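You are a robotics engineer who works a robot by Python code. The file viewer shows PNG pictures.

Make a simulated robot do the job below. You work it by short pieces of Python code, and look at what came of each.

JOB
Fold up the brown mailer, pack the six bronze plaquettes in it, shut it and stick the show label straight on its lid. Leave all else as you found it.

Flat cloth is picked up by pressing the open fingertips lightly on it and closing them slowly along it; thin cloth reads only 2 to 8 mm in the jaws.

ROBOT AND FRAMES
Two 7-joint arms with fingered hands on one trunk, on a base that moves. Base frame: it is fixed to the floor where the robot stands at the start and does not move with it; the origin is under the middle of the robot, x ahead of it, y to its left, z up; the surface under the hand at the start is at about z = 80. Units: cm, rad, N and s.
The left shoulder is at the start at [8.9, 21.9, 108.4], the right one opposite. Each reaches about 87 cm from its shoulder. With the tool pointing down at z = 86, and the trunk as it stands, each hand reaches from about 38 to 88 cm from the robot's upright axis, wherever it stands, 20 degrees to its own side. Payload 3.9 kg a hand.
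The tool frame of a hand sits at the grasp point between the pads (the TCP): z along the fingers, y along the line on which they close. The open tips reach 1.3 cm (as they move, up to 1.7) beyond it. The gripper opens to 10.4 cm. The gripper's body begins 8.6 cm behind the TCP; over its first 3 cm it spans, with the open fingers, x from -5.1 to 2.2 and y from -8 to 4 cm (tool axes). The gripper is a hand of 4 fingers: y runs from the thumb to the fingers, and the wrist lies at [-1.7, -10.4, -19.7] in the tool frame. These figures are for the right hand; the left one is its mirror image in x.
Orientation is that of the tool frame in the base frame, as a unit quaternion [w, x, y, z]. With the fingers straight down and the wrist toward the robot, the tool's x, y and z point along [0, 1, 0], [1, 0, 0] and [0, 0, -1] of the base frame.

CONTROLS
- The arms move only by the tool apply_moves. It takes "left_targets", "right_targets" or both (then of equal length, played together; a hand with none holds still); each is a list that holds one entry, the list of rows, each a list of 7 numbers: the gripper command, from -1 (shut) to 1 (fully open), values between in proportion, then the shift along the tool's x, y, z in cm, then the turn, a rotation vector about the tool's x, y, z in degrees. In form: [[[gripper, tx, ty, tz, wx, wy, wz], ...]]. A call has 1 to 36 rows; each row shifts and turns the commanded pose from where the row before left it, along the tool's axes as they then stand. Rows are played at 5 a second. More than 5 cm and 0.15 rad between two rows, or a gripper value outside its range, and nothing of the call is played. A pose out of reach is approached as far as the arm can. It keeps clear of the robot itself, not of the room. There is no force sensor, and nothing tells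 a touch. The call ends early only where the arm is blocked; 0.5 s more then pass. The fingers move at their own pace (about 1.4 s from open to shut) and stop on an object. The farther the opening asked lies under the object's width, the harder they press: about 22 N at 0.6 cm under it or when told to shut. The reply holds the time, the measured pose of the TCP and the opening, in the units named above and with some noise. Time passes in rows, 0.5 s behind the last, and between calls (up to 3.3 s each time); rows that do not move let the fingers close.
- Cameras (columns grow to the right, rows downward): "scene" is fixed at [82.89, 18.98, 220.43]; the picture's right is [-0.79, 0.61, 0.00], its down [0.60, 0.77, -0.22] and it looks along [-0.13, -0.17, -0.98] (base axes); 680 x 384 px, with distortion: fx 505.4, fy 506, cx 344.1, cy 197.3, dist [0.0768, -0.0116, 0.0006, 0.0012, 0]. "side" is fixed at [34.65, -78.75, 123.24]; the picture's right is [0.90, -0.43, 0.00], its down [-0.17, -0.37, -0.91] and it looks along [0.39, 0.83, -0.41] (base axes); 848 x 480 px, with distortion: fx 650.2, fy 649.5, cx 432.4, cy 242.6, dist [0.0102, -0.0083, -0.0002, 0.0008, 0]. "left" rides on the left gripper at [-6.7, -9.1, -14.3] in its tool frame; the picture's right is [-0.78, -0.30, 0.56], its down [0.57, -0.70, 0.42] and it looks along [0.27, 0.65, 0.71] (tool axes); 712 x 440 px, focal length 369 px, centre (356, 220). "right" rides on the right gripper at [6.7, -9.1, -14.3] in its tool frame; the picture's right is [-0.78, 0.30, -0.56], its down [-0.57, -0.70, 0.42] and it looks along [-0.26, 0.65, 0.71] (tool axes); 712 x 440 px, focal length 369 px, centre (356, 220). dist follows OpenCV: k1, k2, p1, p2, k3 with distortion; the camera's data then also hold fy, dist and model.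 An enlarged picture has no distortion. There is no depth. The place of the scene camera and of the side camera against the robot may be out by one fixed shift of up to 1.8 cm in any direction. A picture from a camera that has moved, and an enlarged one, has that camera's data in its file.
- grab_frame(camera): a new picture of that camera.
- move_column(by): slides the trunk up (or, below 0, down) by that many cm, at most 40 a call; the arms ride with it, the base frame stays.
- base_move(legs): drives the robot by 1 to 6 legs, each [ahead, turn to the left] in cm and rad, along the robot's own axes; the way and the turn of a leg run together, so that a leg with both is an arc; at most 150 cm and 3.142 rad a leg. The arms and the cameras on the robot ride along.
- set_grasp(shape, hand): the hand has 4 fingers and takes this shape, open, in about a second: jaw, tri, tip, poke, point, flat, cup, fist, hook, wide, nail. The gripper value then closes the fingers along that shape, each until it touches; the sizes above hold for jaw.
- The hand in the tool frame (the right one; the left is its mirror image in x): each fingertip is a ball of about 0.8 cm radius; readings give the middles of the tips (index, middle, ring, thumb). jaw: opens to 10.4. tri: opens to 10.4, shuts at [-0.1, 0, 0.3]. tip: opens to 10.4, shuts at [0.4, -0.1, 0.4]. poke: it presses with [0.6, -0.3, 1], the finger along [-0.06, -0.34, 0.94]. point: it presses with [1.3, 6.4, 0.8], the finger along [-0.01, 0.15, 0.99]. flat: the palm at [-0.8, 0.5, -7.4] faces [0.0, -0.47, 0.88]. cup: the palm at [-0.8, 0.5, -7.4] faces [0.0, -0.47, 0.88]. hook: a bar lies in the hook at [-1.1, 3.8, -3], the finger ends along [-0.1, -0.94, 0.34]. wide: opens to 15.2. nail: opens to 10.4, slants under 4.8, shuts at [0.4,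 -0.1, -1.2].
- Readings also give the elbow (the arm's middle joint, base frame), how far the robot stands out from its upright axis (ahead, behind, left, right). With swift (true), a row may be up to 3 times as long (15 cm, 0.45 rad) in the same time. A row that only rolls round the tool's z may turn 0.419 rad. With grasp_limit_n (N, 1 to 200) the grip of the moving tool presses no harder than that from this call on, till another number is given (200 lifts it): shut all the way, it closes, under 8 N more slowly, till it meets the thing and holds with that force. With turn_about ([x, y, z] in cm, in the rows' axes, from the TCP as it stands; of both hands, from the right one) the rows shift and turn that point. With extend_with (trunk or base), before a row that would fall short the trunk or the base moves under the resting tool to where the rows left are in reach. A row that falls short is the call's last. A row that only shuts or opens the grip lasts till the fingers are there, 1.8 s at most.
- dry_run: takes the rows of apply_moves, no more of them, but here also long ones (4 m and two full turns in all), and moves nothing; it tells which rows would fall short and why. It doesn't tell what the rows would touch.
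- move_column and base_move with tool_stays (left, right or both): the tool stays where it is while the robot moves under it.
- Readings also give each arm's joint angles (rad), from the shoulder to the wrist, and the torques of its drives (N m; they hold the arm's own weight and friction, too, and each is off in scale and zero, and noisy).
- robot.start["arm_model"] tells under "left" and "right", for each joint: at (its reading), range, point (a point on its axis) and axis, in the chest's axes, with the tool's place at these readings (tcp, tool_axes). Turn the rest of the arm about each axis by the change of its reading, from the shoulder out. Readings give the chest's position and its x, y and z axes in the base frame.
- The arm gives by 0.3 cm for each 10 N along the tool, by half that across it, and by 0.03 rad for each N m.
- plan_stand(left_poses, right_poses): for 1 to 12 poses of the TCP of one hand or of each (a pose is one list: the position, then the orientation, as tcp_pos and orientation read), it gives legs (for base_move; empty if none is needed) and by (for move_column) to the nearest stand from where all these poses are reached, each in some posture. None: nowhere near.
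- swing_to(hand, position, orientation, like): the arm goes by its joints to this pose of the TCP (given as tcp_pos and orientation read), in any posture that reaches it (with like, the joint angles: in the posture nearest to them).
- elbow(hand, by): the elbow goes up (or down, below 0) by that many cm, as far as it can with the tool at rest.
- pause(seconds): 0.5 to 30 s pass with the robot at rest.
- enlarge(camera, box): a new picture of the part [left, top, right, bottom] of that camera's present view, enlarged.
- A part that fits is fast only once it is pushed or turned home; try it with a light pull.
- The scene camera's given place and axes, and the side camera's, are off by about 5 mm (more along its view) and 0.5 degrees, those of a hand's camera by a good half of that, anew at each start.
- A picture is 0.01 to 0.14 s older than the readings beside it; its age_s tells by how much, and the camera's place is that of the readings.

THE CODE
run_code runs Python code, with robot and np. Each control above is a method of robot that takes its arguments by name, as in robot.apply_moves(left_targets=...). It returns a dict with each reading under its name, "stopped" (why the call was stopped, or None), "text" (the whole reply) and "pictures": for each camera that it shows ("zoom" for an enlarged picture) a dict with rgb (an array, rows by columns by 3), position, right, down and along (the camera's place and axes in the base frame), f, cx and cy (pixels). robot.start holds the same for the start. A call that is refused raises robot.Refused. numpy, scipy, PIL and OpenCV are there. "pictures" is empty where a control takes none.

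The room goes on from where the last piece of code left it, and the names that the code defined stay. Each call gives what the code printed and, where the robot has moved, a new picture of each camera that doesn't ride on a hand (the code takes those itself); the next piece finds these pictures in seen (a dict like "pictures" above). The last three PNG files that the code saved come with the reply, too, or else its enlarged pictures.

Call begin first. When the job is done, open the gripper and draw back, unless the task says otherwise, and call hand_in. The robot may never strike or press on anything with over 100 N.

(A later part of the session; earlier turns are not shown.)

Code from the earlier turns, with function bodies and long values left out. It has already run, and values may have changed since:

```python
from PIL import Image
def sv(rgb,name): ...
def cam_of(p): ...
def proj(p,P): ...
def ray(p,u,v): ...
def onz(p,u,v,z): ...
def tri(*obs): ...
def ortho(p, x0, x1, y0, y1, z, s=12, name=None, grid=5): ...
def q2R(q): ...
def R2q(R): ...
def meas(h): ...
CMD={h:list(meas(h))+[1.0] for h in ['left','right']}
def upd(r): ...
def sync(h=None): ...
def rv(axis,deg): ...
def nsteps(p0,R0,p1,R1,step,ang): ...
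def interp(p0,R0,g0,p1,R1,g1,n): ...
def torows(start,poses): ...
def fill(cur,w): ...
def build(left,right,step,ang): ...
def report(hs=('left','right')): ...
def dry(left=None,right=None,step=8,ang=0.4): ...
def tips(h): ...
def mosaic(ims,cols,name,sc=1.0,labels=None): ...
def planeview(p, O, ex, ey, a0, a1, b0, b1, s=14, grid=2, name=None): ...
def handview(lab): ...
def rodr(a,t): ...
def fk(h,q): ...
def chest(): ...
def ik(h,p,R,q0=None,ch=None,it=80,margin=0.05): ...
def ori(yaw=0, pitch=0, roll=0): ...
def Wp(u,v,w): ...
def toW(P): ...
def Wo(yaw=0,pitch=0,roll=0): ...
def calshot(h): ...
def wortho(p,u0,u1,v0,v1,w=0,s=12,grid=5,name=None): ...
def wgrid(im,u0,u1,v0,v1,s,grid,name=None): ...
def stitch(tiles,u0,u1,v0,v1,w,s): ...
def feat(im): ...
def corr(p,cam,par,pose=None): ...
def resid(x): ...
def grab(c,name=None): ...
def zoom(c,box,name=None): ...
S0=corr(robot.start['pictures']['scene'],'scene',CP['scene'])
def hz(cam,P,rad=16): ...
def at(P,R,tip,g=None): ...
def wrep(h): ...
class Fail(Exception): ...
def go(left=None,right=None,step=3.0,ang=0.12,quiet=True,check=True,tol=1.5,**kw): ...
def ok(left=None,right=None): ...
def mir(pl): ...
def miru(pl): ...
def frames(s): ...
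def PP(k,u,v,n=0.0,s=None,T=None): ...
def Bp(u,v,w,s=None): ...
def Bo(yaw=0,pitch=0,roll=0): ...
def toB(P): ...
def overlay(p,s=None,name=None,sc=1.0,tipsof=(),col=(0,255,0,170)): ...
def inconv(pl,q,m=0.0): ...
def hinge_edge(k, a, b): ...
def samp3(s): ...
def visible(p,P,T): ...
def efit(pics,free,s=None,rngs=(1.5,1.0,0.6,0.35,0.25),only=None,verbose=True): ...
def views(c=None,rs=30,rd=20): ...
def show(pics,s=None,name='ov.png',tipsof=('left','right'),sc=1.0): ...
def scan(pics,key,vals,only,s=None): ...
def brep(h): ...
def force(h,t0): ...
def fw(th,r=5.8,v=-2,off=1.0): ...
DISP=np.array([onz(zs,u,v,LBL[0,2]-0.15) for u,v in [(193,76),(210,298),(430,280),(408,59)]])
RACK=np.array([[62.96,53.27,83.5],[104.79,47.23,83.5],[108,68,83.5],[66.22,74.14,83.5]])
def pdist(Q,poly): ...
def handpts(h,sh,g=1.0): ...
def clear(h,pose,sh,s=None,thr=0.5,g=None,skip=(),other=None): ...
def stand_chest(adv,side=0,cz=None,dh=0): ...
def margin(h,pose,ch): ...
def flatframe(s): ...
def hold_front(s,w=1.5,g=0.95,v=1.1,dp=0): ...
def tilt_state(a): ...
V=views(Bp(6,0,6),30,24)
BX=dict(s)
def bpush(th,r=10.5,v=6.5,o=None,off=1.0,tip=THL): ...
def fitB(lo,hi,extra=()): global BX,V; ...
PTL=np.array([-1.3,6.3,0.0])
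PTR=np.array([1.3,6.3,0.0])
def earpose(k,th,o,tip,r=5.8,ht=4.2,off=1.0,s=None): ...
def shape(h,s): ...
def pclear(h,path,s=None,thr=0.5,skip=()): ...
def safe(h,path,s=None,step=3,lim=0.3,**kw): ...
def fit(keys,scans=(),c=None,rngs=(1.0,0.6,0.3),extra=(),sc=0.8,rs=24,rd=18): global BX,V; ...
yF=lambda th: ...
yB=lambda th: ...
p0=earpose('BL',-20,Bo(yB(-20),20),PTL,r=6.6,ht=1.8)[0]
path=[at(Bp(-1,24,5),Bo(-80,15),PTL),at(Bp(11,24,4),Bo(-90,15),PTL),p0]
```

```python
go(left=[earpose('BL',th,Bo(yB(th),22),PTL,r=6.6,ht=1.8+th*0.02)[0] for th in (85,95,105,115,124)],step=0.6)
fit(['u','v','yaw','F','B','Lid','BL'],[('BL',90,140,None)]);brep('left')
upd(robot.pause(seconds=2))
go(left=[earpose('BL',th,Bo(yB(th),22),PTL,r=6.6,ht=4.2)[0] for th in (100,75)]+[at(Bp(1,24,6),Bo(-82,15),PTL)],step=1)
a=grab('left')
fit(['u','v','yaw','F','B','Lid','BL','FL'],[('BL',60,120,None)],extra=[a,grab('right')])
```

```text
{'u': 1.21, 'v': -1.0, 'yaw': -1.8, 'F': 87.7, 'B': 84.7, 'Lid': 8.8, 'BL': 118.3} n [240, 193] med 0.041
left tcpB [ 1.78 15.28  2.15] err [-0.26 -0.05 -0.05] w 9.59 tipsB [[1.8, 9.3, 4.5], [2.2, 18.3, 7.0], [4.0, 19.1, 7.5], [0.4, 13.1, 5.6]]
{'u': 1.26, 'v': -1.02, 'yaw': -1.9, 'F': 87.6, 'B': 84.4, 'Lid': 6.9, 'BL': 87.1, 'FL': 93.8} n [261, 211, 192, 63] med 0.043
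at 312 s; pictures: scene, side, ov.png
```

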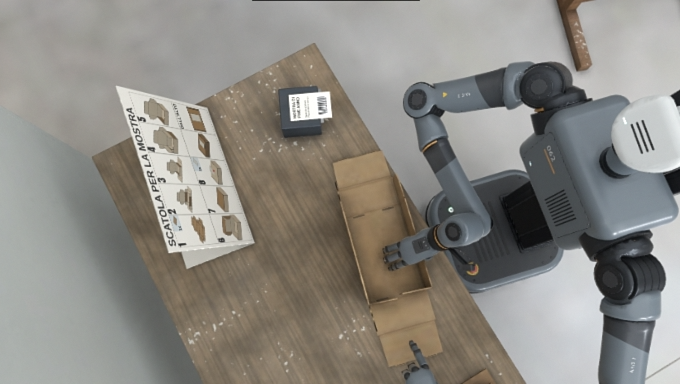

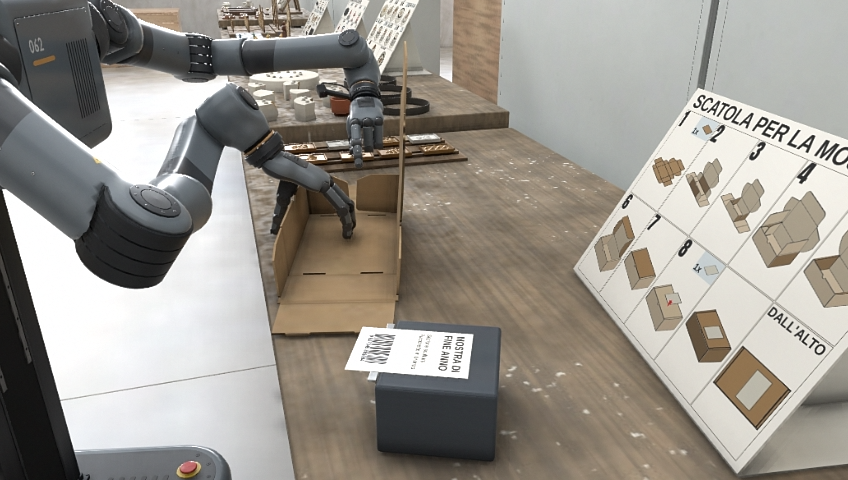

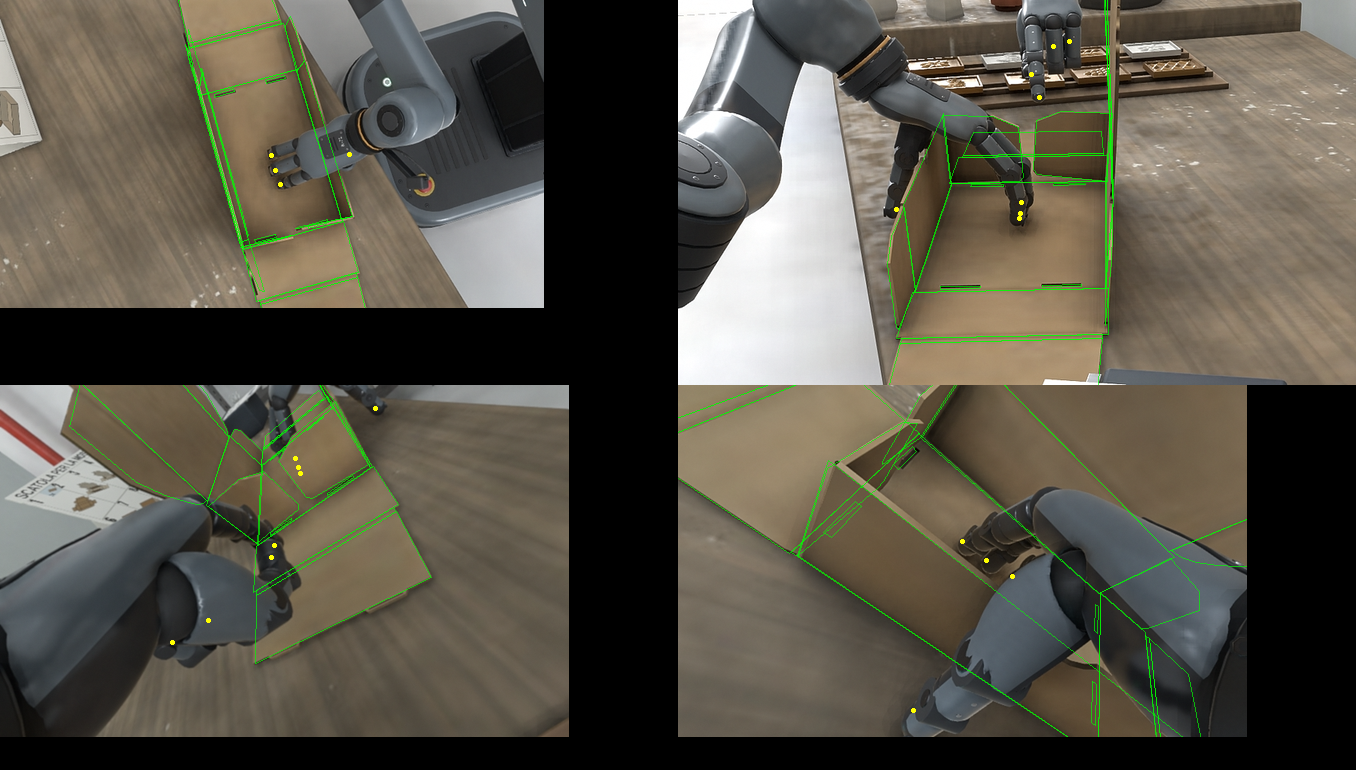

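```python
p,R,g=CMD['right']
go(right=[(p+[0,0,2],)],step=1);go(right=[(p+[0,0,11],)],step=2)
safe('right',[(Bp(-8,-22,18),Bo(40,0))])
go(left=[at(Bp(-2,24,14),Bo(-60,0),PTL)]);shape('left','jaw');shape('right','point')
ph=(Bp(-5.0,-2.5,1.5),Bo(0,-3),0.95)
safe('left',[(Bp(-6,10,15),Bo(-10,-3),0.95),(ph[0]+[0,0,11],ph[1],0.95),(ph[0]+[0,0,1.2],)])
go(left=[(ph[0]+[0,0,-1.15],)],step=0.5);brep('left')
fit(['u','v','yaw','F','B','Lid','BL','FL'])
print('disp',toB(DISP).round(1).tolist(),'rack',toB(RACK).round(1).tolist())
for k,yaws in (('FR',lambda th:60+th*0.25),('BR',lambda th:92-th*0.12)):
    path=[]
    for th in [-20,0,25,50,75,100,125]:
        s2=dict(BX)
        if k=='BR': s2['FR']=90
        ps,st=earpose(k,th,Bo(yaws(th),8+max(th,0)*0.12),PTR,r=6.6,ht=1.8+max(0,th)*0.015,s=s2);path.append(ps)
        print(k,th,clear('right',ps,'point',st,other=('left',CMD['left'],'jaw')))
    print(ok(right=[(path[0][0]+[0,0,10],path[0][1])]+path))
```

```text
Traceback (most recent call last):
  File "code49", line 4, in <module>
    safe('right',[(Bp(-8,-22,18),Bo(40,0))])
    ~~~~^^^^^^^^^^^^^^^^^^^^^^^^^^^^^^^^^^^^
  File "code43", line 13, in safe
    go(**{h:path},step=step,**kw)
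    ~~^^^^^^^^^^^^^^^^^^^^^^^^^^^
  File "code16", line 9, in go
    if 'every row is in reach' not in r['text']: raise Fail(f'DRY n={len(idx)} '+r['text'].split('\n')[0]+' | '+' '.join(l for l in r['text'].split('\n')[1:] if 'short' in l))
                                                 ^^^^^^^^^^^^^^^^^^^^^^^^^^^^^^^^^^^^^^^^^^^^^^^^^^^^^^^^^^^^^^^^^^^^^^^^^^^^^^^^^^^^^^^^^^^^^^^^^^^^^^^^^^^^^^^^^^^^^^^^^^^^^^
Fail: DRY n=9 right hand would fall short: row 5, 6, 7, 8, 9 (row 5: joint 4, 6 at its end (1 is at the shoulder); short by 1.1 cm and 0.017 rad; another posture of the arm reaches the last pose; with extend_with the robot looks for a place from which the rows are in reach) |
at 315 s; pictures: scene, side
```

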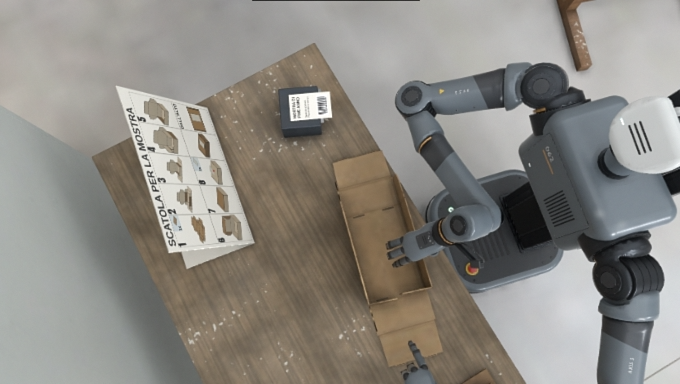

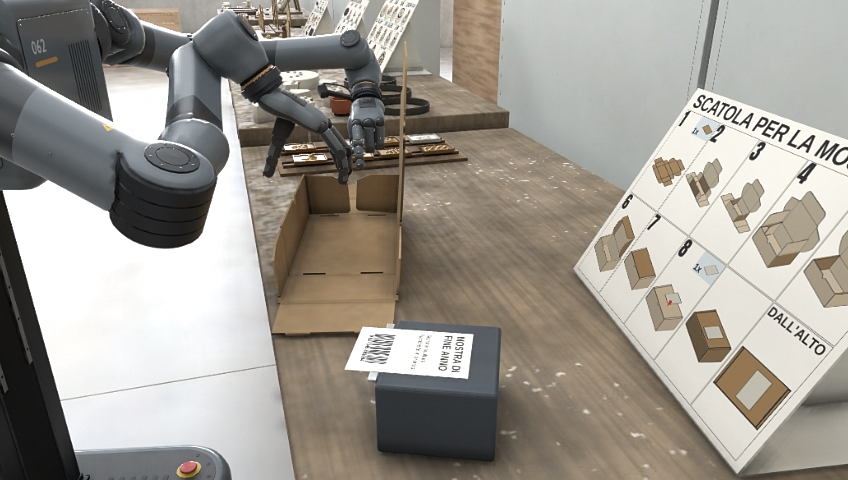

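```python
upd(robot.base_move(legs=[[-7,0]],tool_stays='both'));upd(robot.move_column(by=4,tool_stays='both'));report();sync()
safe('right',[(Bp(-5,-22,16),Bo(45,0))])
go(left=[at(Bp(-2,24,14),Bo(-60,0),PTL)]);shape('left','jaw');shape('right','point')
ph=(Bp(-5.0,-2.5,1.5),Bo(0,-3),0.95)
safe('left',[(Bp(-6,10,14),Bo(-10,-3),0.95),(ph[0]+[0,0,11],ph[1],0.95),(ph[0]+[0,0,1.2],)])
go(left=[(ph[0]+[0,0,-1.15],)],step=0.5);brep('left')
fit(['u','v','yaw','F','B','Lid','BL','FL'])
print('disp',toB(DISP).round(1).tolist(),'rack',toB(RACK).round(1).tolist())
for k,yaws in (('FR',lambda th:60+th*0.25),('BR',lambda th:92-th*0.12)):
    path=[]
    for th in [-20,0,25,50,75,100,125]:
        s2=dict(BX)
        if k=='BR': s2['FR']=90
        ps,st=earpose(k,th,Bo(yaws(th),8+max(th,0)*0.12),PTR,r=6.6,ht=1.8+max(0,th)*0.015,s=s2);path.append(ps)
        print(k,th,clear('right',ps,'point',st,other=('left',CMD['left'],'jaw')))
    print(ok(right=[(path[0][0]+[0,0,10],path[0][1])]+path))
```

```text
left tcp [77.86 41.29 84.14] err [ 0.02 -0.06 -0.23] rot err [-0.2 -0.1 -0.5] w 0.01 q [ 0.66  0.98 -0.45  1.19  1.99 -1.44 -1.4 ]
right tcp [60.36 19.07 91.13] err [-0.16 -0.17 -0.12] rot err [-0.1  0.1 -0. ] w 9.64 q [ 1.01  0.56 -1.14  2.03  0.57 -1.69  1.47]
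Traceback (most recent call last):
  File "code50", line 6, in <module>
    safe('left',[(Bp(-6,10,14),Bo(-10,-3),0.95),(ph[0]+[0,0,11],ph[1],0.95),(ph[0]+[0,0,1.2],)])
    ~~~~^^^^^^^^^^^^^^^^^^^^^^^^^^^^^^^^^^^^^^^^^^^^^^^^^^^^^^^^^^^^^^^^^^^^^^^^^^^^^^^^^^^^^^^^
  File "code43", line 12, in safe
    if c and min(c.values())<lim: raise Fail('clearance '+str(c))
                                  ^^^^^^^^^^^^^^^^^^^^^^^^^^^^^^^
Fail: clearance {'th-F': -0.5}
at 325 s; pictures: scene, side
```

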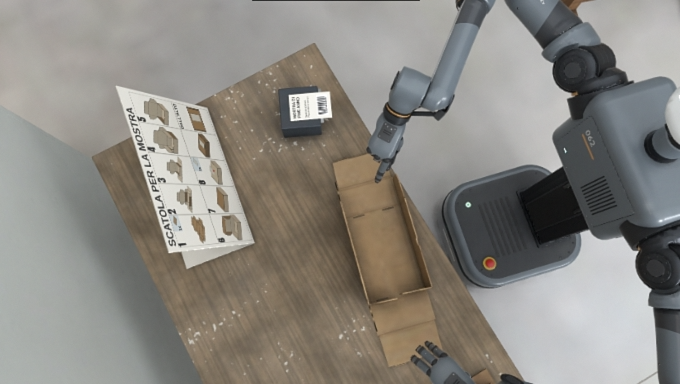

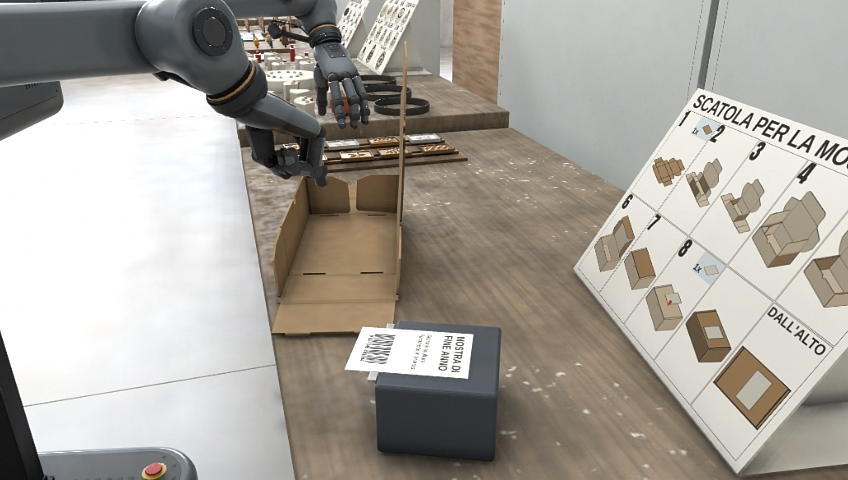

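```python
ph=(Bp(-6.1,-2.5,1.5),Bo(0,-3),0.95)
safe('left',[(Bp(-6,10,14),Bo(-10,-3),0.95),(ph[0]+[0,0,11],ph[1],0.95),(ph[0]+[0,0,1.2],)],lim=0.1)
go(left=[(ph[0]+[0,0,-1.15],)],step=0.5);brep('left')
fit(['u','v','yaw','F','B','Lid','BL','FL'])
print('disp',toB(DISP).round(1).tolist(),'rack',toB(RACK).round(1).tolist())
for k,yaws in (('FR',lambda th:60+th*0.25),('BR',lambda th:92-th*0.12)):
    path=[]
    for th in [-20,0,25,50,75,100,125]:
        s2=dict(BX)
        if k=='BR': s2['FR']=90
        ps,st=earpose(k,th,Bo(yaws(th),8+max(th,0)*0.12),PTR,r=6.6,ht=1.8+max(0,th)*0.015,s=s2);path.append(ps)
        print(k,th,clear('right',ps,'point',st,other=('left',CMD['left'],'jaw')))
    print(ok(right=[(path[0][0]+[0,0,10],path[0][1])]+path))
```

```text
left tcpB [-6.17 -2.48  1.47] err [-0.07  0.02  1.12] w 9.78 tipsB [[-0.3, -3.7, 1.1], [-0.3, -1.3, 1.2], [-0.4, 1.1, 1.4], [-12.1, -2.5, 1.3]]
{'u': 1.23, 'v': -0.97, 'yaw': -1.9, 'F': 87.7, 'B': 84.3, 'Lid': 3.9, 'BL': 87.4, 'FL': 92.8} n [269, 216] med 0.032
disp [[16.9, -51.4, 7.6], [18.9, -39.6, 7.6], [8.0, -37.7, 7.6], [6.1, -49.5, 7.6]] rack [[-17.0, 35.4, 3.5], [24.0, 46.0, 3.5], [18.9, 66.4, 3.5], [-22.0, 55.9, 3.5]]
FR -20 {'idxTip-FR': 0.0, 'idx-FR': -0.0}
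FR 0 {'idxTip-FR': 0.0, 'idx-FR': 0.1}
FR 25 {'idxTip-FR': 0.0, 'idx-FR': 0.2}
FR 50 {'idxTip-FR': 0.0, 'idx-FR': 0.3}
FR 75 {'idxTip-FR': 0.0, 'idx-FR': 0.5}
FR 100 {'idxTip-FR': 0.0}
FR 125 {'idxTip-FR': 0.0, 'idx-FR': 0.5}
OK
BR -20 {'idx-BR': -0.7, 'idxTip-BR': 0.0}
BR 0 {'idx-BR': -0.3, 'idxTip-BR': 0.0}
BR 25 {'idxTip-BR': 0.0, 'idx-BR': 0.1}
BR 50 {'idxTip-BR': 0.0, 'idx-BR': 0.3}
BR 75 {'idxTip-BR': 0.0, 'idx-BR': 0.4}
BR 100 {'idxTip-BR': 0.0}
BR 125 {'idxTip-BR': 0.0}
n=15 right hand would fall short: row 6, 7, 8, 9 (row 6: the arm is stretched; short by 0.7 cm and 0.035 rad; another posture of the arm reaches the last pose; with extend_wit
at 333 s; pictures: scene, side, ov.png
```

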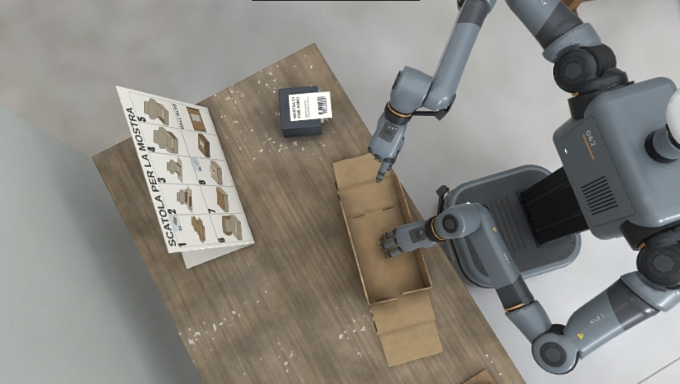

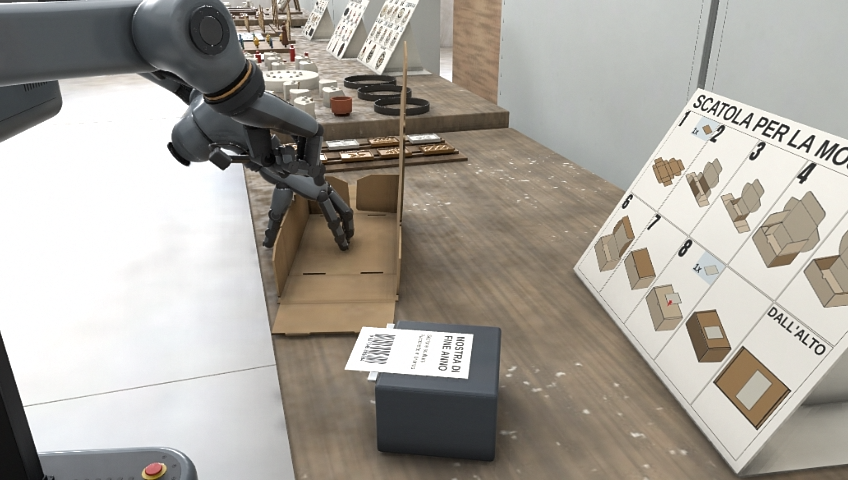

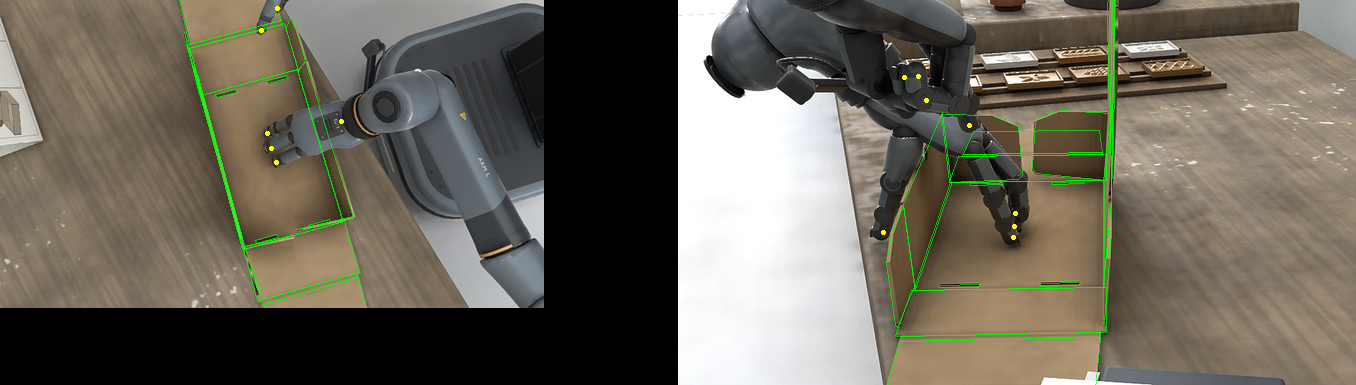

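```python
yF=lambda th:60+th*0.25
def ep(k,th,yf,ht=None): return earpose(k,th,Bo(yf(th),10+max(th,0)*0.1),PTR,r=6.6,ht=2.2+max(0,th)*0.006 if ht is None else ht)[0]
p0=ep('FR',-22,yF)
safe('right',[(p0[0]+[0,0,11],p0[1]),p0],step=2)
go(right=[ep('FR',th,yF) for th in (0,15,30,45,60,75)],step=0.6)
fit(['u','v','yaw','F','FR'],[('FR',20,100,None)]);brep('right')
if abs(BX['FR']-75)<8:
    go(right=[ep('FR',th,yF) for th in (85,95,105,115,125)],step=0.6)
    fit(['u','v','yaw','F','FR'],[('FR',90,140,None)]);upd(robot.pause(seconds=2))
    go(right=[ep('FR',th,yF) for th in (100,75,55)]+[at(Bp(-1,-24,6),Bo(75,10),PTR)],step=1)
    fit(['u','v','yaw','F','FR'],[('FR',60,120,None)])
```

```text
{'u': 1.25, 'v': -0.98, 'yaw': -2.0, 'F': 91.3, 'FR': 71.1} n [276, 170] med 0.028
right tcpB [ -1.82 -21.26   1.22] err [ 0.08 -0.3   0.05] w 0.0 tipsB [[-1.9, -15.0, 3.1], [-1.2, -23.8, 6.4], [0.6, -24.6, 6.8], [-3.3, -18.8, 4.5]]
{'u': 1.26, 'v': -0.97, 'yaw': -2.0, 'F': 90.4, 'FR': 120.4} n [277, 162] med 0.031
{'u': 1.27, 'v': -0.97, 'yaw': -2.0, 'F': 90.4, 'FR': 89.6} n [281, 163] med 0.032
at 353 s; pictures: scene, side, ov.png
```

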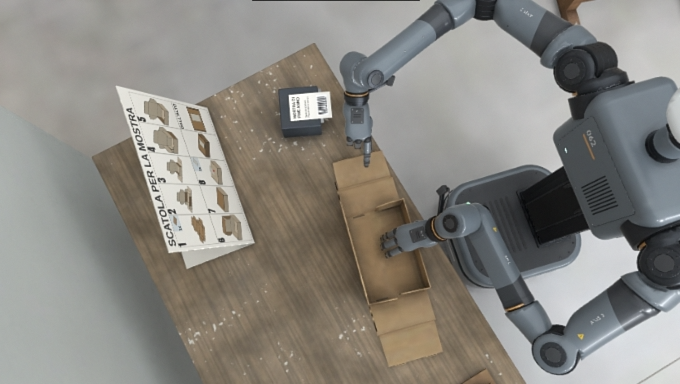

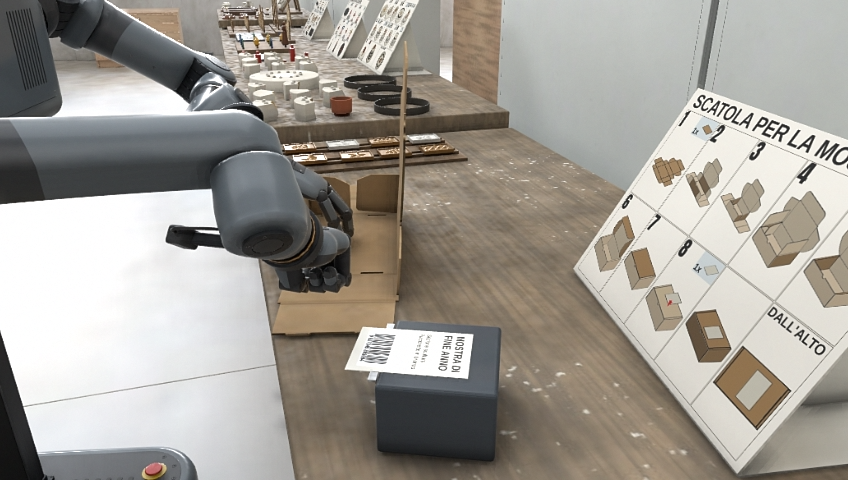

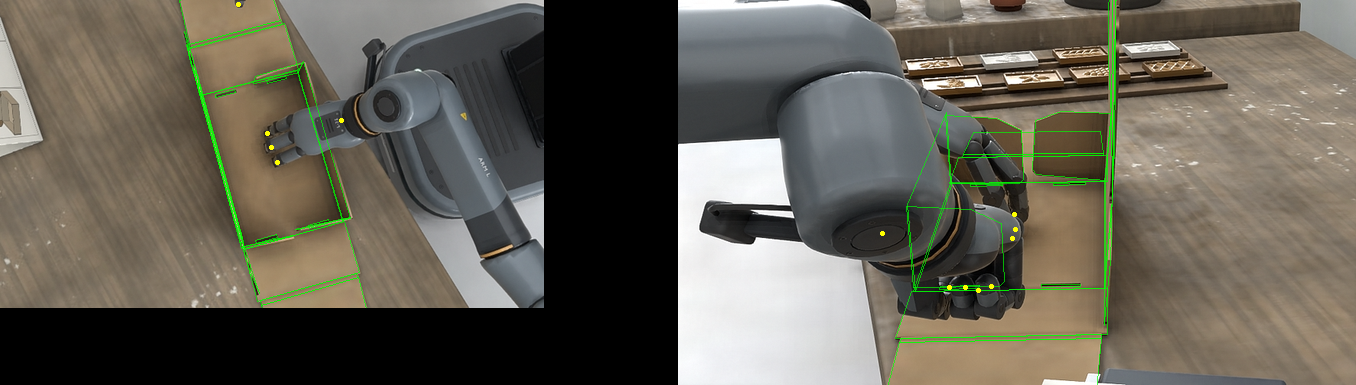

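```python
upd(robot.move_column(by=-6,tool_stays='both'));brep('left');brep('right')
yB=lambda th:88-max(0,th)*0.09
p0=ep('BR',-25,yB)
path=[at(Bp(11,-24,6),Bo(85,5),PTR),p0]
print(pclear('right',path),ok(right=path+[ep('BR',th,yB) for th in (0,30,60,125)]))
safe('right',path,step=2,lim=0.1)
go(right=[ep('BR',th,yB) for th in (0,15,30,45,60,75)],step=0.6)
fit(['u','v','yaw','F','B','Lid','BR'],[('BR',20,100,None)]);brep('right')
if abs(BX['BR']-75)<10:
    go(right=[ep('BR',th,yB) for th in (85,95,105,115,127)],step=0.6)
    fit(['u','v','yaw','F','B','Lid','BR'],[('BR',90,140,None)]);upd(robot.pause(seconds=2))
    go(right=[ep('BR',th,yB) for th in (100,75)]+[at(Bp(0,-22,6),Bo(75,10),PTR),at(Bp(-4,-26,16),Bo(55,5),PTR)],step=1.5)
    fit(['u','v','yaw','F','B','Lid','BR','FR','BL','FL'],[('BR',60,120,None)])
```

```text
left tcpB [-6.16 -2.68  1.5 ] err [-0.06 -0.12  1.15] w 9.96 tipsB [[-0.3, -3.9, 1.1], [-0.2, -1.6, 1.2], [-0.4, 0.9, 1.5], [-12.1, -2.7, 1.3]]
right tcpB [ -1.36 -30.34   4.98] err [ 0.01 -0.01  0.07] w 9.6 tipsB [[-1.0, -24.0, 6.1], [-0.8, -32.2, 10.4], [1.0, -33.1, 10.9], [-2.5, -27.4, 8.0]]
{} n=11 right hand would fall short: row 6 (row 6: the arm is stretched; short by 1.0 cm and 0.017 rad; another posture of the arm reaches the last pose; with extend_with the rob
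Traceback (most recent call last):
  File "code53", line 7, in <module>
    safe('right',path,step=2,lim=0.1)
    ~~~~^^^^^^^^^^^^^^^^^^^^^^^^^^^^^
  File "code43", line 13, in safe
    go(**{h:path},step=step,**kw)
    ~~^^^^^^^^^^^^^^^^^^^^^^^^^^^
  File "code16", line 9, in go
    if 'every row is in reach' not in r['text']: raise Fail(f'DRY n={len(idx)} '+r['text'].split('\n')[0]+' | '+' '.join(l for l in r['text'].split('\n')[1:] if 'short' in l))
                                                 ^^^^^^^^^^^^^^^^^^^^^^^^^^^^^^^^^^^^^^^^^^^^^^^^^^^^^^^^^^^^^^^^^^^^^^^^^^^^^^^^^^^^^^^^^^^^^^^^^^^^^^^^^^^^^^^^^^^^^^^^^^^^^^
Fail: DRY n=11 right hand would fall short: row 11 (row 11: the arm is stretched; short by 1.0 cm and 0.017 rad; the last pose is in reach with the trunk moved by -5.0 cm; with extend_with the robot looks for a place from which the rows are in reach) |
at 354 s; pictures: scene, side
```

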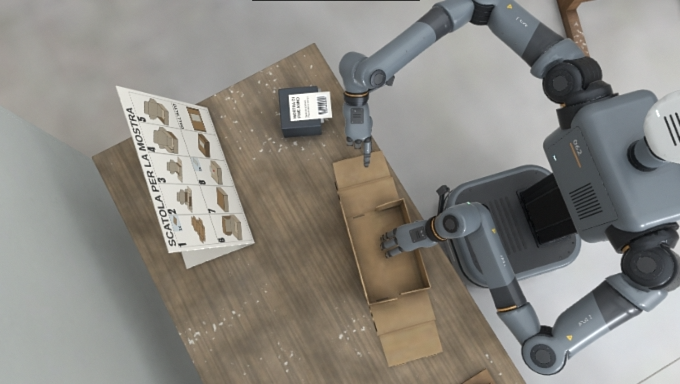

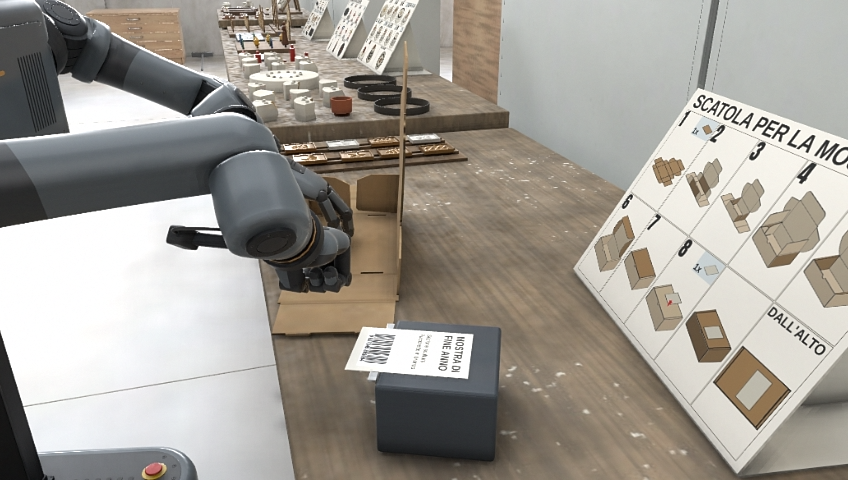

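```python
yB=lambda th:84-max(0,th)*0.06
p0=ep('BR',-12,yB)
path=[at(Bp(11,-23,5),Bo(80,5),PTR),p0]
print(pclear('right',path),ok(right=path+[ep('BR',th,yB) for th in (0,30,60,125)]))
safe('right',path,step=2,lim=0.1)
go(right=[ep('BR',th,yB) for th in (0,15,30,45,60,75)],step=0.6)
fit(['u','v','yaw','F','B','Lid','BR'],[('BR',20,100,None)]);brep('right')
if abs(BX['BR']-75)<10:
    go(right=[ep('BR',th,yB) for th in (85,95,105,115,127)],step=0.6)
    fit(['u','v','yaw','F','B','Lid','BR'],[('BR',90,140,None)]);upd(robot.pause(seconds=2))
    go(right=[ep('BR',th,yB) for th in (100,75)]+[at(Bp(0,-22,6),Bo(75,10),PTR),at(Bp(-4,-26,16),Bo(55,5),PTR)],step=1.5)
    fit(['u','v','yaw','F','B','Lid','BR','FR','BL','FL'],[('BR',60,120,None)])
```

```text
{} OK
{'u': 1.23, 'v': -0.98, 'yaw': -2.0, 'F': 90.8, 'B': 88.8, 'Lid': -1.9, 'BR': 54.5} n [294, 137] med 0.023
right tcpB [  2.4  -20.99   1.59] err [-0.   -0.03  0.07] w 0.0 tipsB [[2.2, -14.8, 3.5], [3.0, -23.5, 6.8], [4.9, -24.3, 7.2], [0.9, -18.6, 4.9]]
at 362 s; pictures: scene, side, ov.png
```

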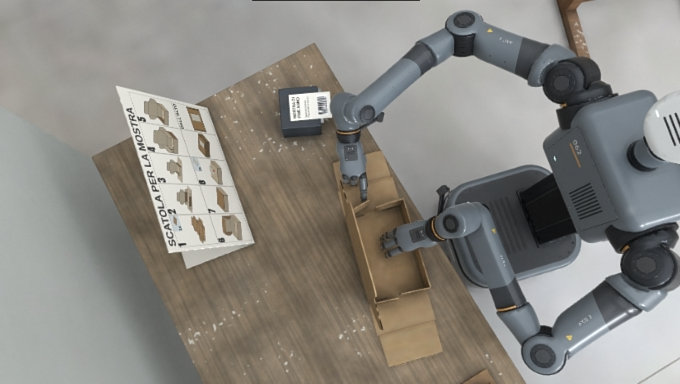

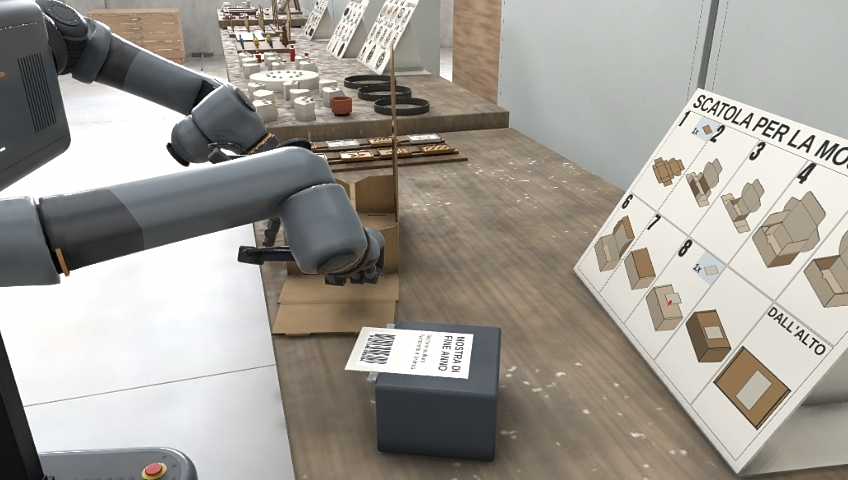

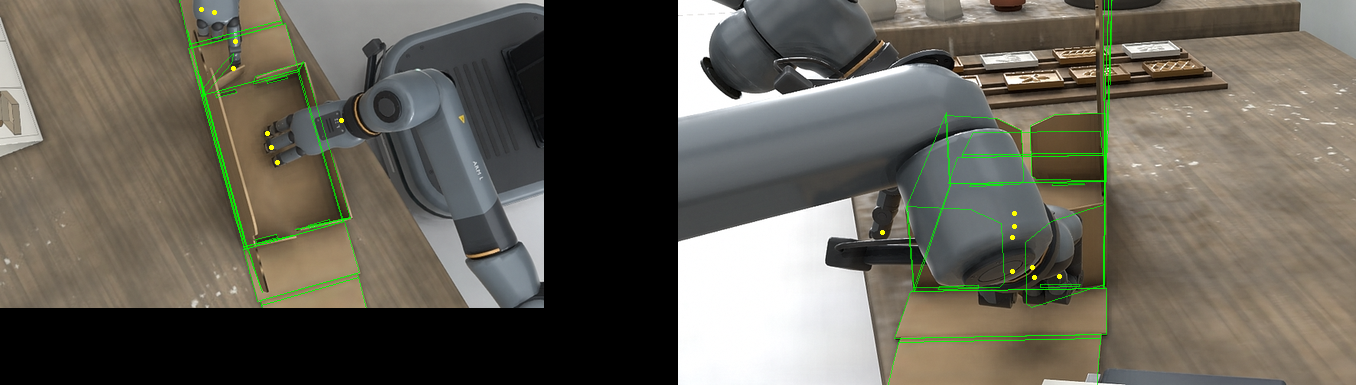

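```python
a=grab('right');b=hz('scene',Bp(4,-13,4),9)
s=dict(BX);s.update(BR=74,Lid=4,B=89)
BX=efit(V+[a,b],['u','v','yaw','F','B','Lid','BR','DR'],s=s,rngs=(1,0.6,0.3))
mosaic([a['rgb'],b['rgb'],overlay(a),overlay(b)],2,'a.png',0.75)
```

```text
{'u': 1.24, 'v': -0.94, 'yaw': -2.0, 'F': 90.7, 'B': 88.1, 'Lid': 4.0, 'BR': 70.8, 'DR': -0.6} n [296, 122, 82, 136] med 0.029
at 362 s; pictures: a.png
```

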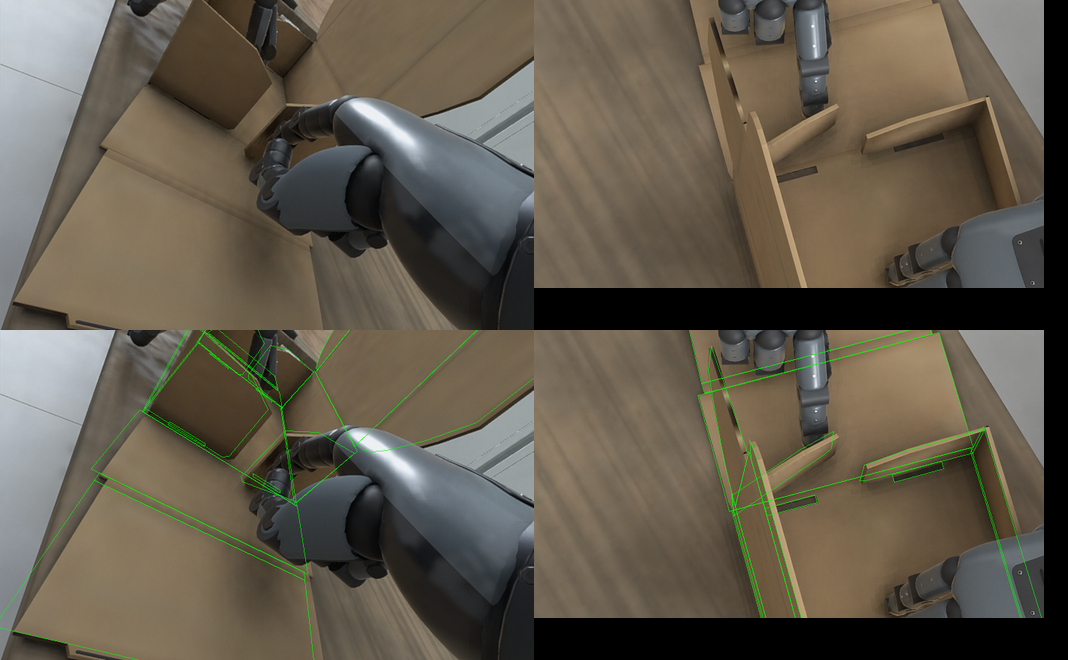

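```python
go(right=[ep('BR',th,yB) for th in (85,95,105,115,128)],step=0.6)
BX['BR']=122;fit(['u','v','yaw','F','B','Lid','BR'],[('BR',105,140,None)],rs=18);upd(robot.pause(seconds=2))
go(right=[ep('BR',th,yB) for th in (100,75)]+[at(Bp(0,-22,6),Bo(75,10),PTR),at(Bp(-4,-26,16),Bo(55,5),PTR)],step=1.5)
BX['BR']=89;BX['B']=86;fit(['u','v','yaw','F','B','Lid','BR','FR','BL','FL'],[('BR',75,105,None)],rs=18)
```

```text
{'u': 1.22, 'v': -0.94, 'yaw': -1.9, 'F': 90.8, 'B': 86.3, 'Lid': 6.4, 'BR': 124.0} n [219, 147] med 0.028
{'u': 1.24, 'v': -0.93, 'yaw': -2.0, 'F': 90.6, 'B': 86.2, 'Lid': 2.9, 'BR': 89.9, 'FR': 90.0, 'BL': 87.4, 'FL': 93.8} n [244, 207] med 0.028
at 372 s; pictures: scene, side, ov.png
```

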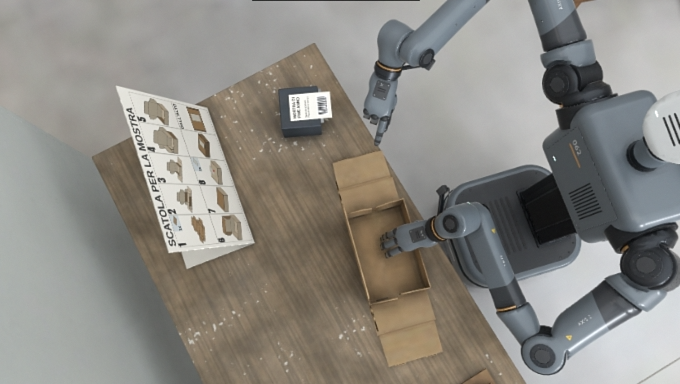

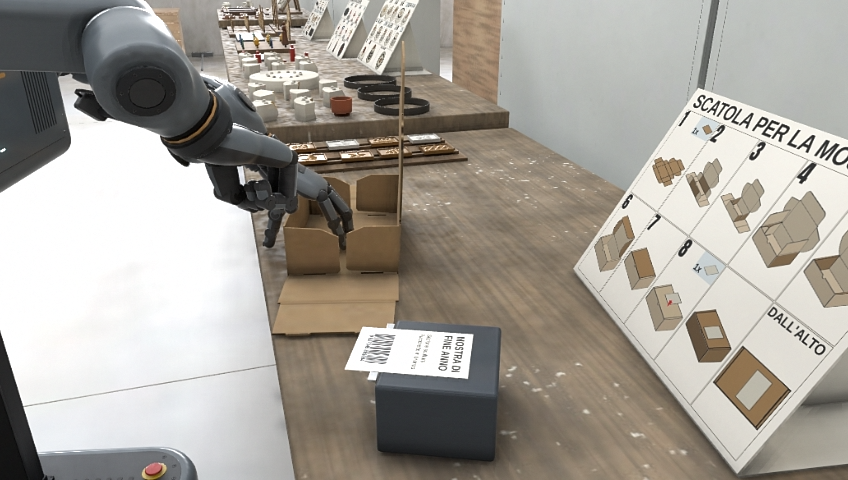

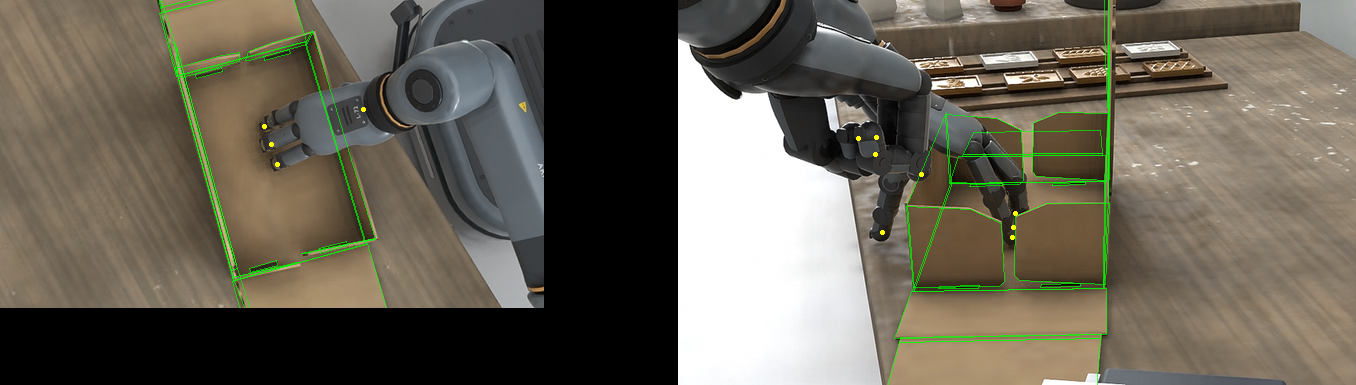

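```python
p,R,g=CMD['left']
go(left=[(p+[0,0,2.6],)],step=1)
ph=(Bp(-6.1,3.5,1.5),Bo(0,-3),0.95)
go(left=[(ph[0]+[0,0,1.4],)],step=1.5);go(left=[(ph[0]+[0,0,-0.6],)],step=0.5)
d=Bp(-4.5,0,0)-Bp(0,0,0)
go(left=[(CMD['left'][0]+d,)],step=0.5);brep('left')
BX['u']-=4.3
fit(['u','v','yaw','F','B','Lid'],rngs=(2.5,1.5,1,0.6,0.3),rs=26);brep('left')
def edgeu(v):
    a,b=toB([48.4,0,80]),toB([48.4+13.55,100,80]);return a[0]+(v-a[1])*(b[0]-a[0])/(b[1]-a[1])
print([(v,round(edgeu(v),1)) for v in (-29,-20,-12,0,12,29)])
print([onz(S0,u,v,80) for u,v in [(318,45),(400,175),(520,375)]])
```

```text
left tcpB [-10.56   3.53   1.68] err [0.04 0.03 0.78] w 9.91 tipsB [[-4.7, 2.3, 1.3], [-4.9, 4.6, 1.2], [-4.8, 7.1, 1.6], [-16.5, 3.5, 1.5]]
{'u': -3.9, 'v': -0.74, 'yaw': -2.2, 'F': 94.3, 'B': 90.7, 'Lid': -3.6} n [178, 108] med 0.088
left tcpB [-5.44  3.51  1.68] err [0.04 0.03 0.78] w 9.91 tipsB [[0.4, 2.3, 1.3], [0.2, 4.6, 1.2], [0.3, 7.1, 1.6], [-11.4, 3.5, 1.5]]
[(-29, np.float64(-2.0)), (-20, np.float64(-4.5)), (-12, np.float64(-6.6)), (0, np.float64(-9.9)), (12, np.float64(-13.2)), (29, np.float64(-17.8))]
[array([ 41.46, -47.32,  80.  ]), array([47.44, -0.64, 80.  ]), array([57.01, 59.94, 80.  ])]
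at 378 s; pictures: scene, side, ov.png
```

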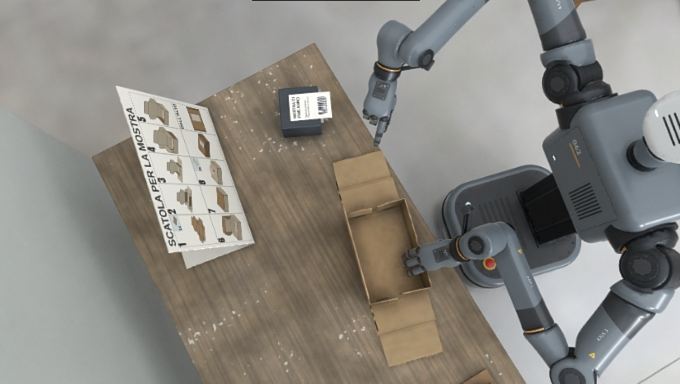

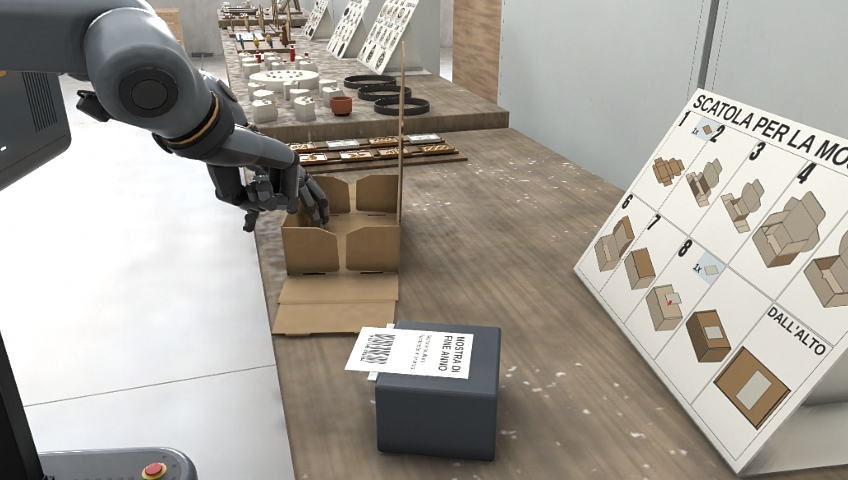

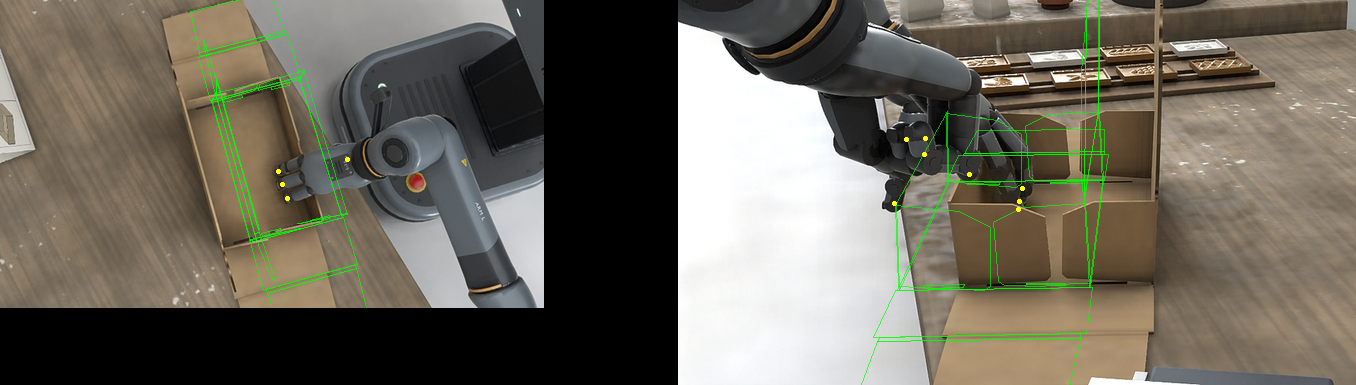

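```python
BX.update(u=1.24,v=-0.93,yaw=-2.0,F=90.6,B=86.2,Lid=2.9)
go(left=[(CMD['left'][0]+[0,0,2.6],)],step=1)
go(left=[(Bp(-8,-2,3.6),Bo(0,0),0.0)],step=1)
go(left=[(None,None,-1)],grasp_limit_n=15);go(left=[(None,)]);brep('left')
d=Bp(-4.3,0,0.15)-Bp(0,0,0)
go(left=[(CMD['left'][0]+d,)],step=0.5)
go(left=[(None,None,-0.3)]);go(left=[(None,None,0.2)])
BX['u']-=4.3
fit(['u','v','yaw','F','B','Lid'],rngs=(2.5,1.5,1,0.6,0.3),rs=26);brep('left')
EDGE=lambda y:47.7+0.145*y
def edgeu(v):
    a,b=toB([EDGE(0),0,80]),toB([EDGE(100),100,80]);return float(a[0]+(v-a[1])*(b[0]-a[0])/(b[1]-a[1]))
print([(v,round(edgeu(v),1)) for v in (-29,-20,-12,0,12,29)])
```

```text
left tcpB [-8.4  -2.08  3.78] err [-0.4  -0.08  0.18] w 0.01 tipsB [[-8.0, -2.8, 3.4], [-8.0, -0.9, 3.4], [-7.9, 0.9, 3.7], [-9.4, -2.1, 3.4]]
{'u': -3.83, 'v': -0.25, 'yaw': 1.7, 'F': 88.3, 'B': 85.4, 'Lid': 3.1} n [320, 205] med 0.024
left tcpB [-7.51 -1.92  3.84] err [-0.16  0.12  0.09] w 6.22 tipsB [[-3.8, -3.2, 3.4], [-3.6, -1.0, 3.5], [-3.4, 1.1, 3.8], [-11.5, -1.5, 3.5]]
[(-29, -4.9), (-20, -6.6), (-12, -8.1), (0, -10.4), (12, -12.7), (29, -16.0)]
at 389 s; pictures: scene, side, ov.png
```

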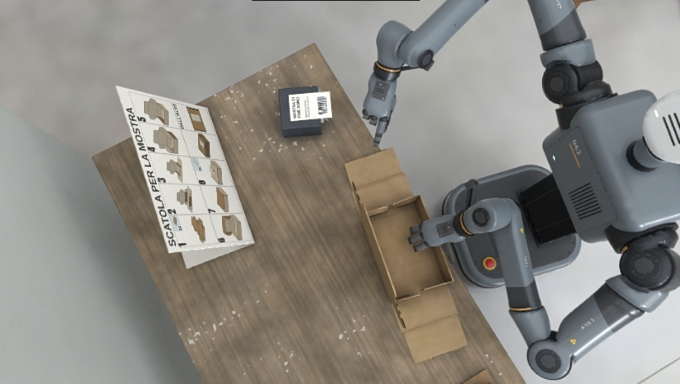

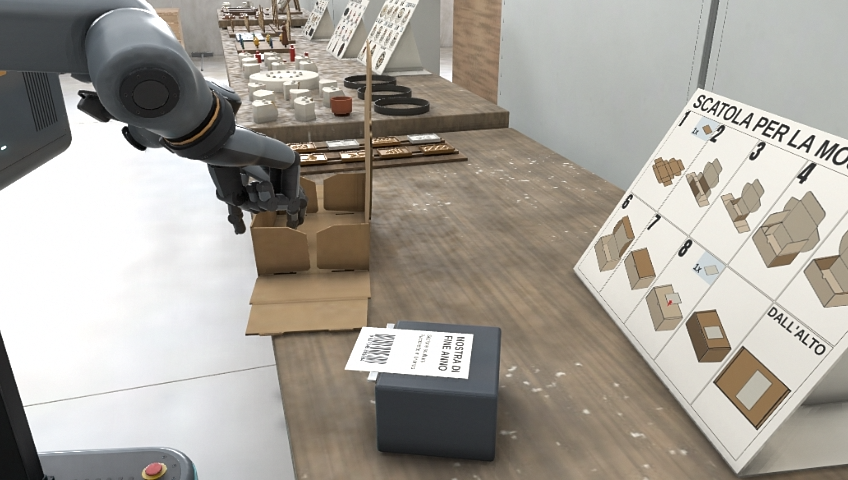

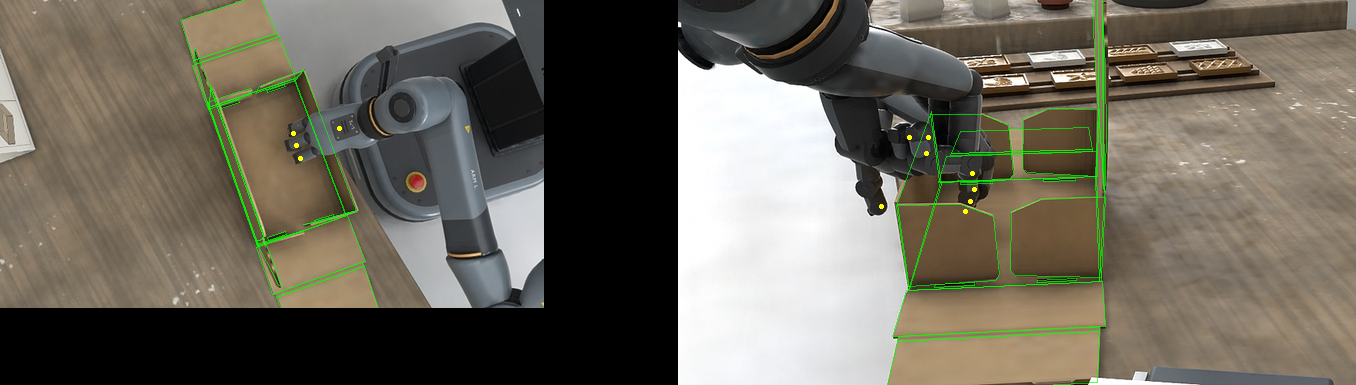

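```python
go(left=[(Bp(-8,-4,3.6),Bo(0,0),0.0)],step=1)
go(left=[(None,None,-1)]);go(left=[(None,)])
go(left=[(CMD['left'][0]+Bp(-1.5,0,0.1)-Bp(0,0,0),)],step=0.5)
go(left=[(None,None,-0.3)]);go(left=[(None,None,0.2)])
BX['u']-=1.8
fit(['u','v','yaw','F','B','Lid'],rngs=(2.5,1.5,1,0.6,0.3),rs=26)
ph=(Bp(-6.1,5,1.5),Bo(0,-3),0.95)
safe('left',[(ph[0]+[0,0,1.6],ph[1],ph[2])],step=1,lim=-0.1);go(left=[(ph[0]+[0,0,-1.1],)],step=0.5);brep('left')
fit(['u','v','yaw','F','B','Lid'],rs=26)
print([(v,round(edgeu(v),1)) for v in (-29,-20,-12,0,12,29)])
z=hz('scene',Bp(-4,-24,0),12)
planeview(z,Bp(0,0,0),Bp(0,-1,0)-Bp(0,0,0),Bp(-1,0,0)-Bp(0,0,0),10,38,-10,14,24,2,'a.png')
```

```text
{'u': -6.38, 'v': 0.62, 'yaw': 8.3, 'F': 86.8, 'B': 85.3, 'Lid': 3.2} n [312, 198] med 0.035
left tcpB [-6.28  4.99  1.55] err [-0.18 -0.01  1.15] w 9.96 tipsB [[-0.5, 3.8, 1.2], [-0.5, 6.0, 1.1], [-0.3, 8.5, 1.4], [-12.2, 5.1, 1.5]]
{'u': -6.37, 'v': 0.61, 'yaw': 8.3, 'F': 88.4, 'B': 85.4, 'Lid': 3.2} n [313, 208] med 0.032
[(-29, -5.9), (-20, -6.5), (-12, -7.1), (0, -8.0), (12, -8.9), (29, -10.1)]
at 400 s; pictures: scene, side, ov.png, a.png
```

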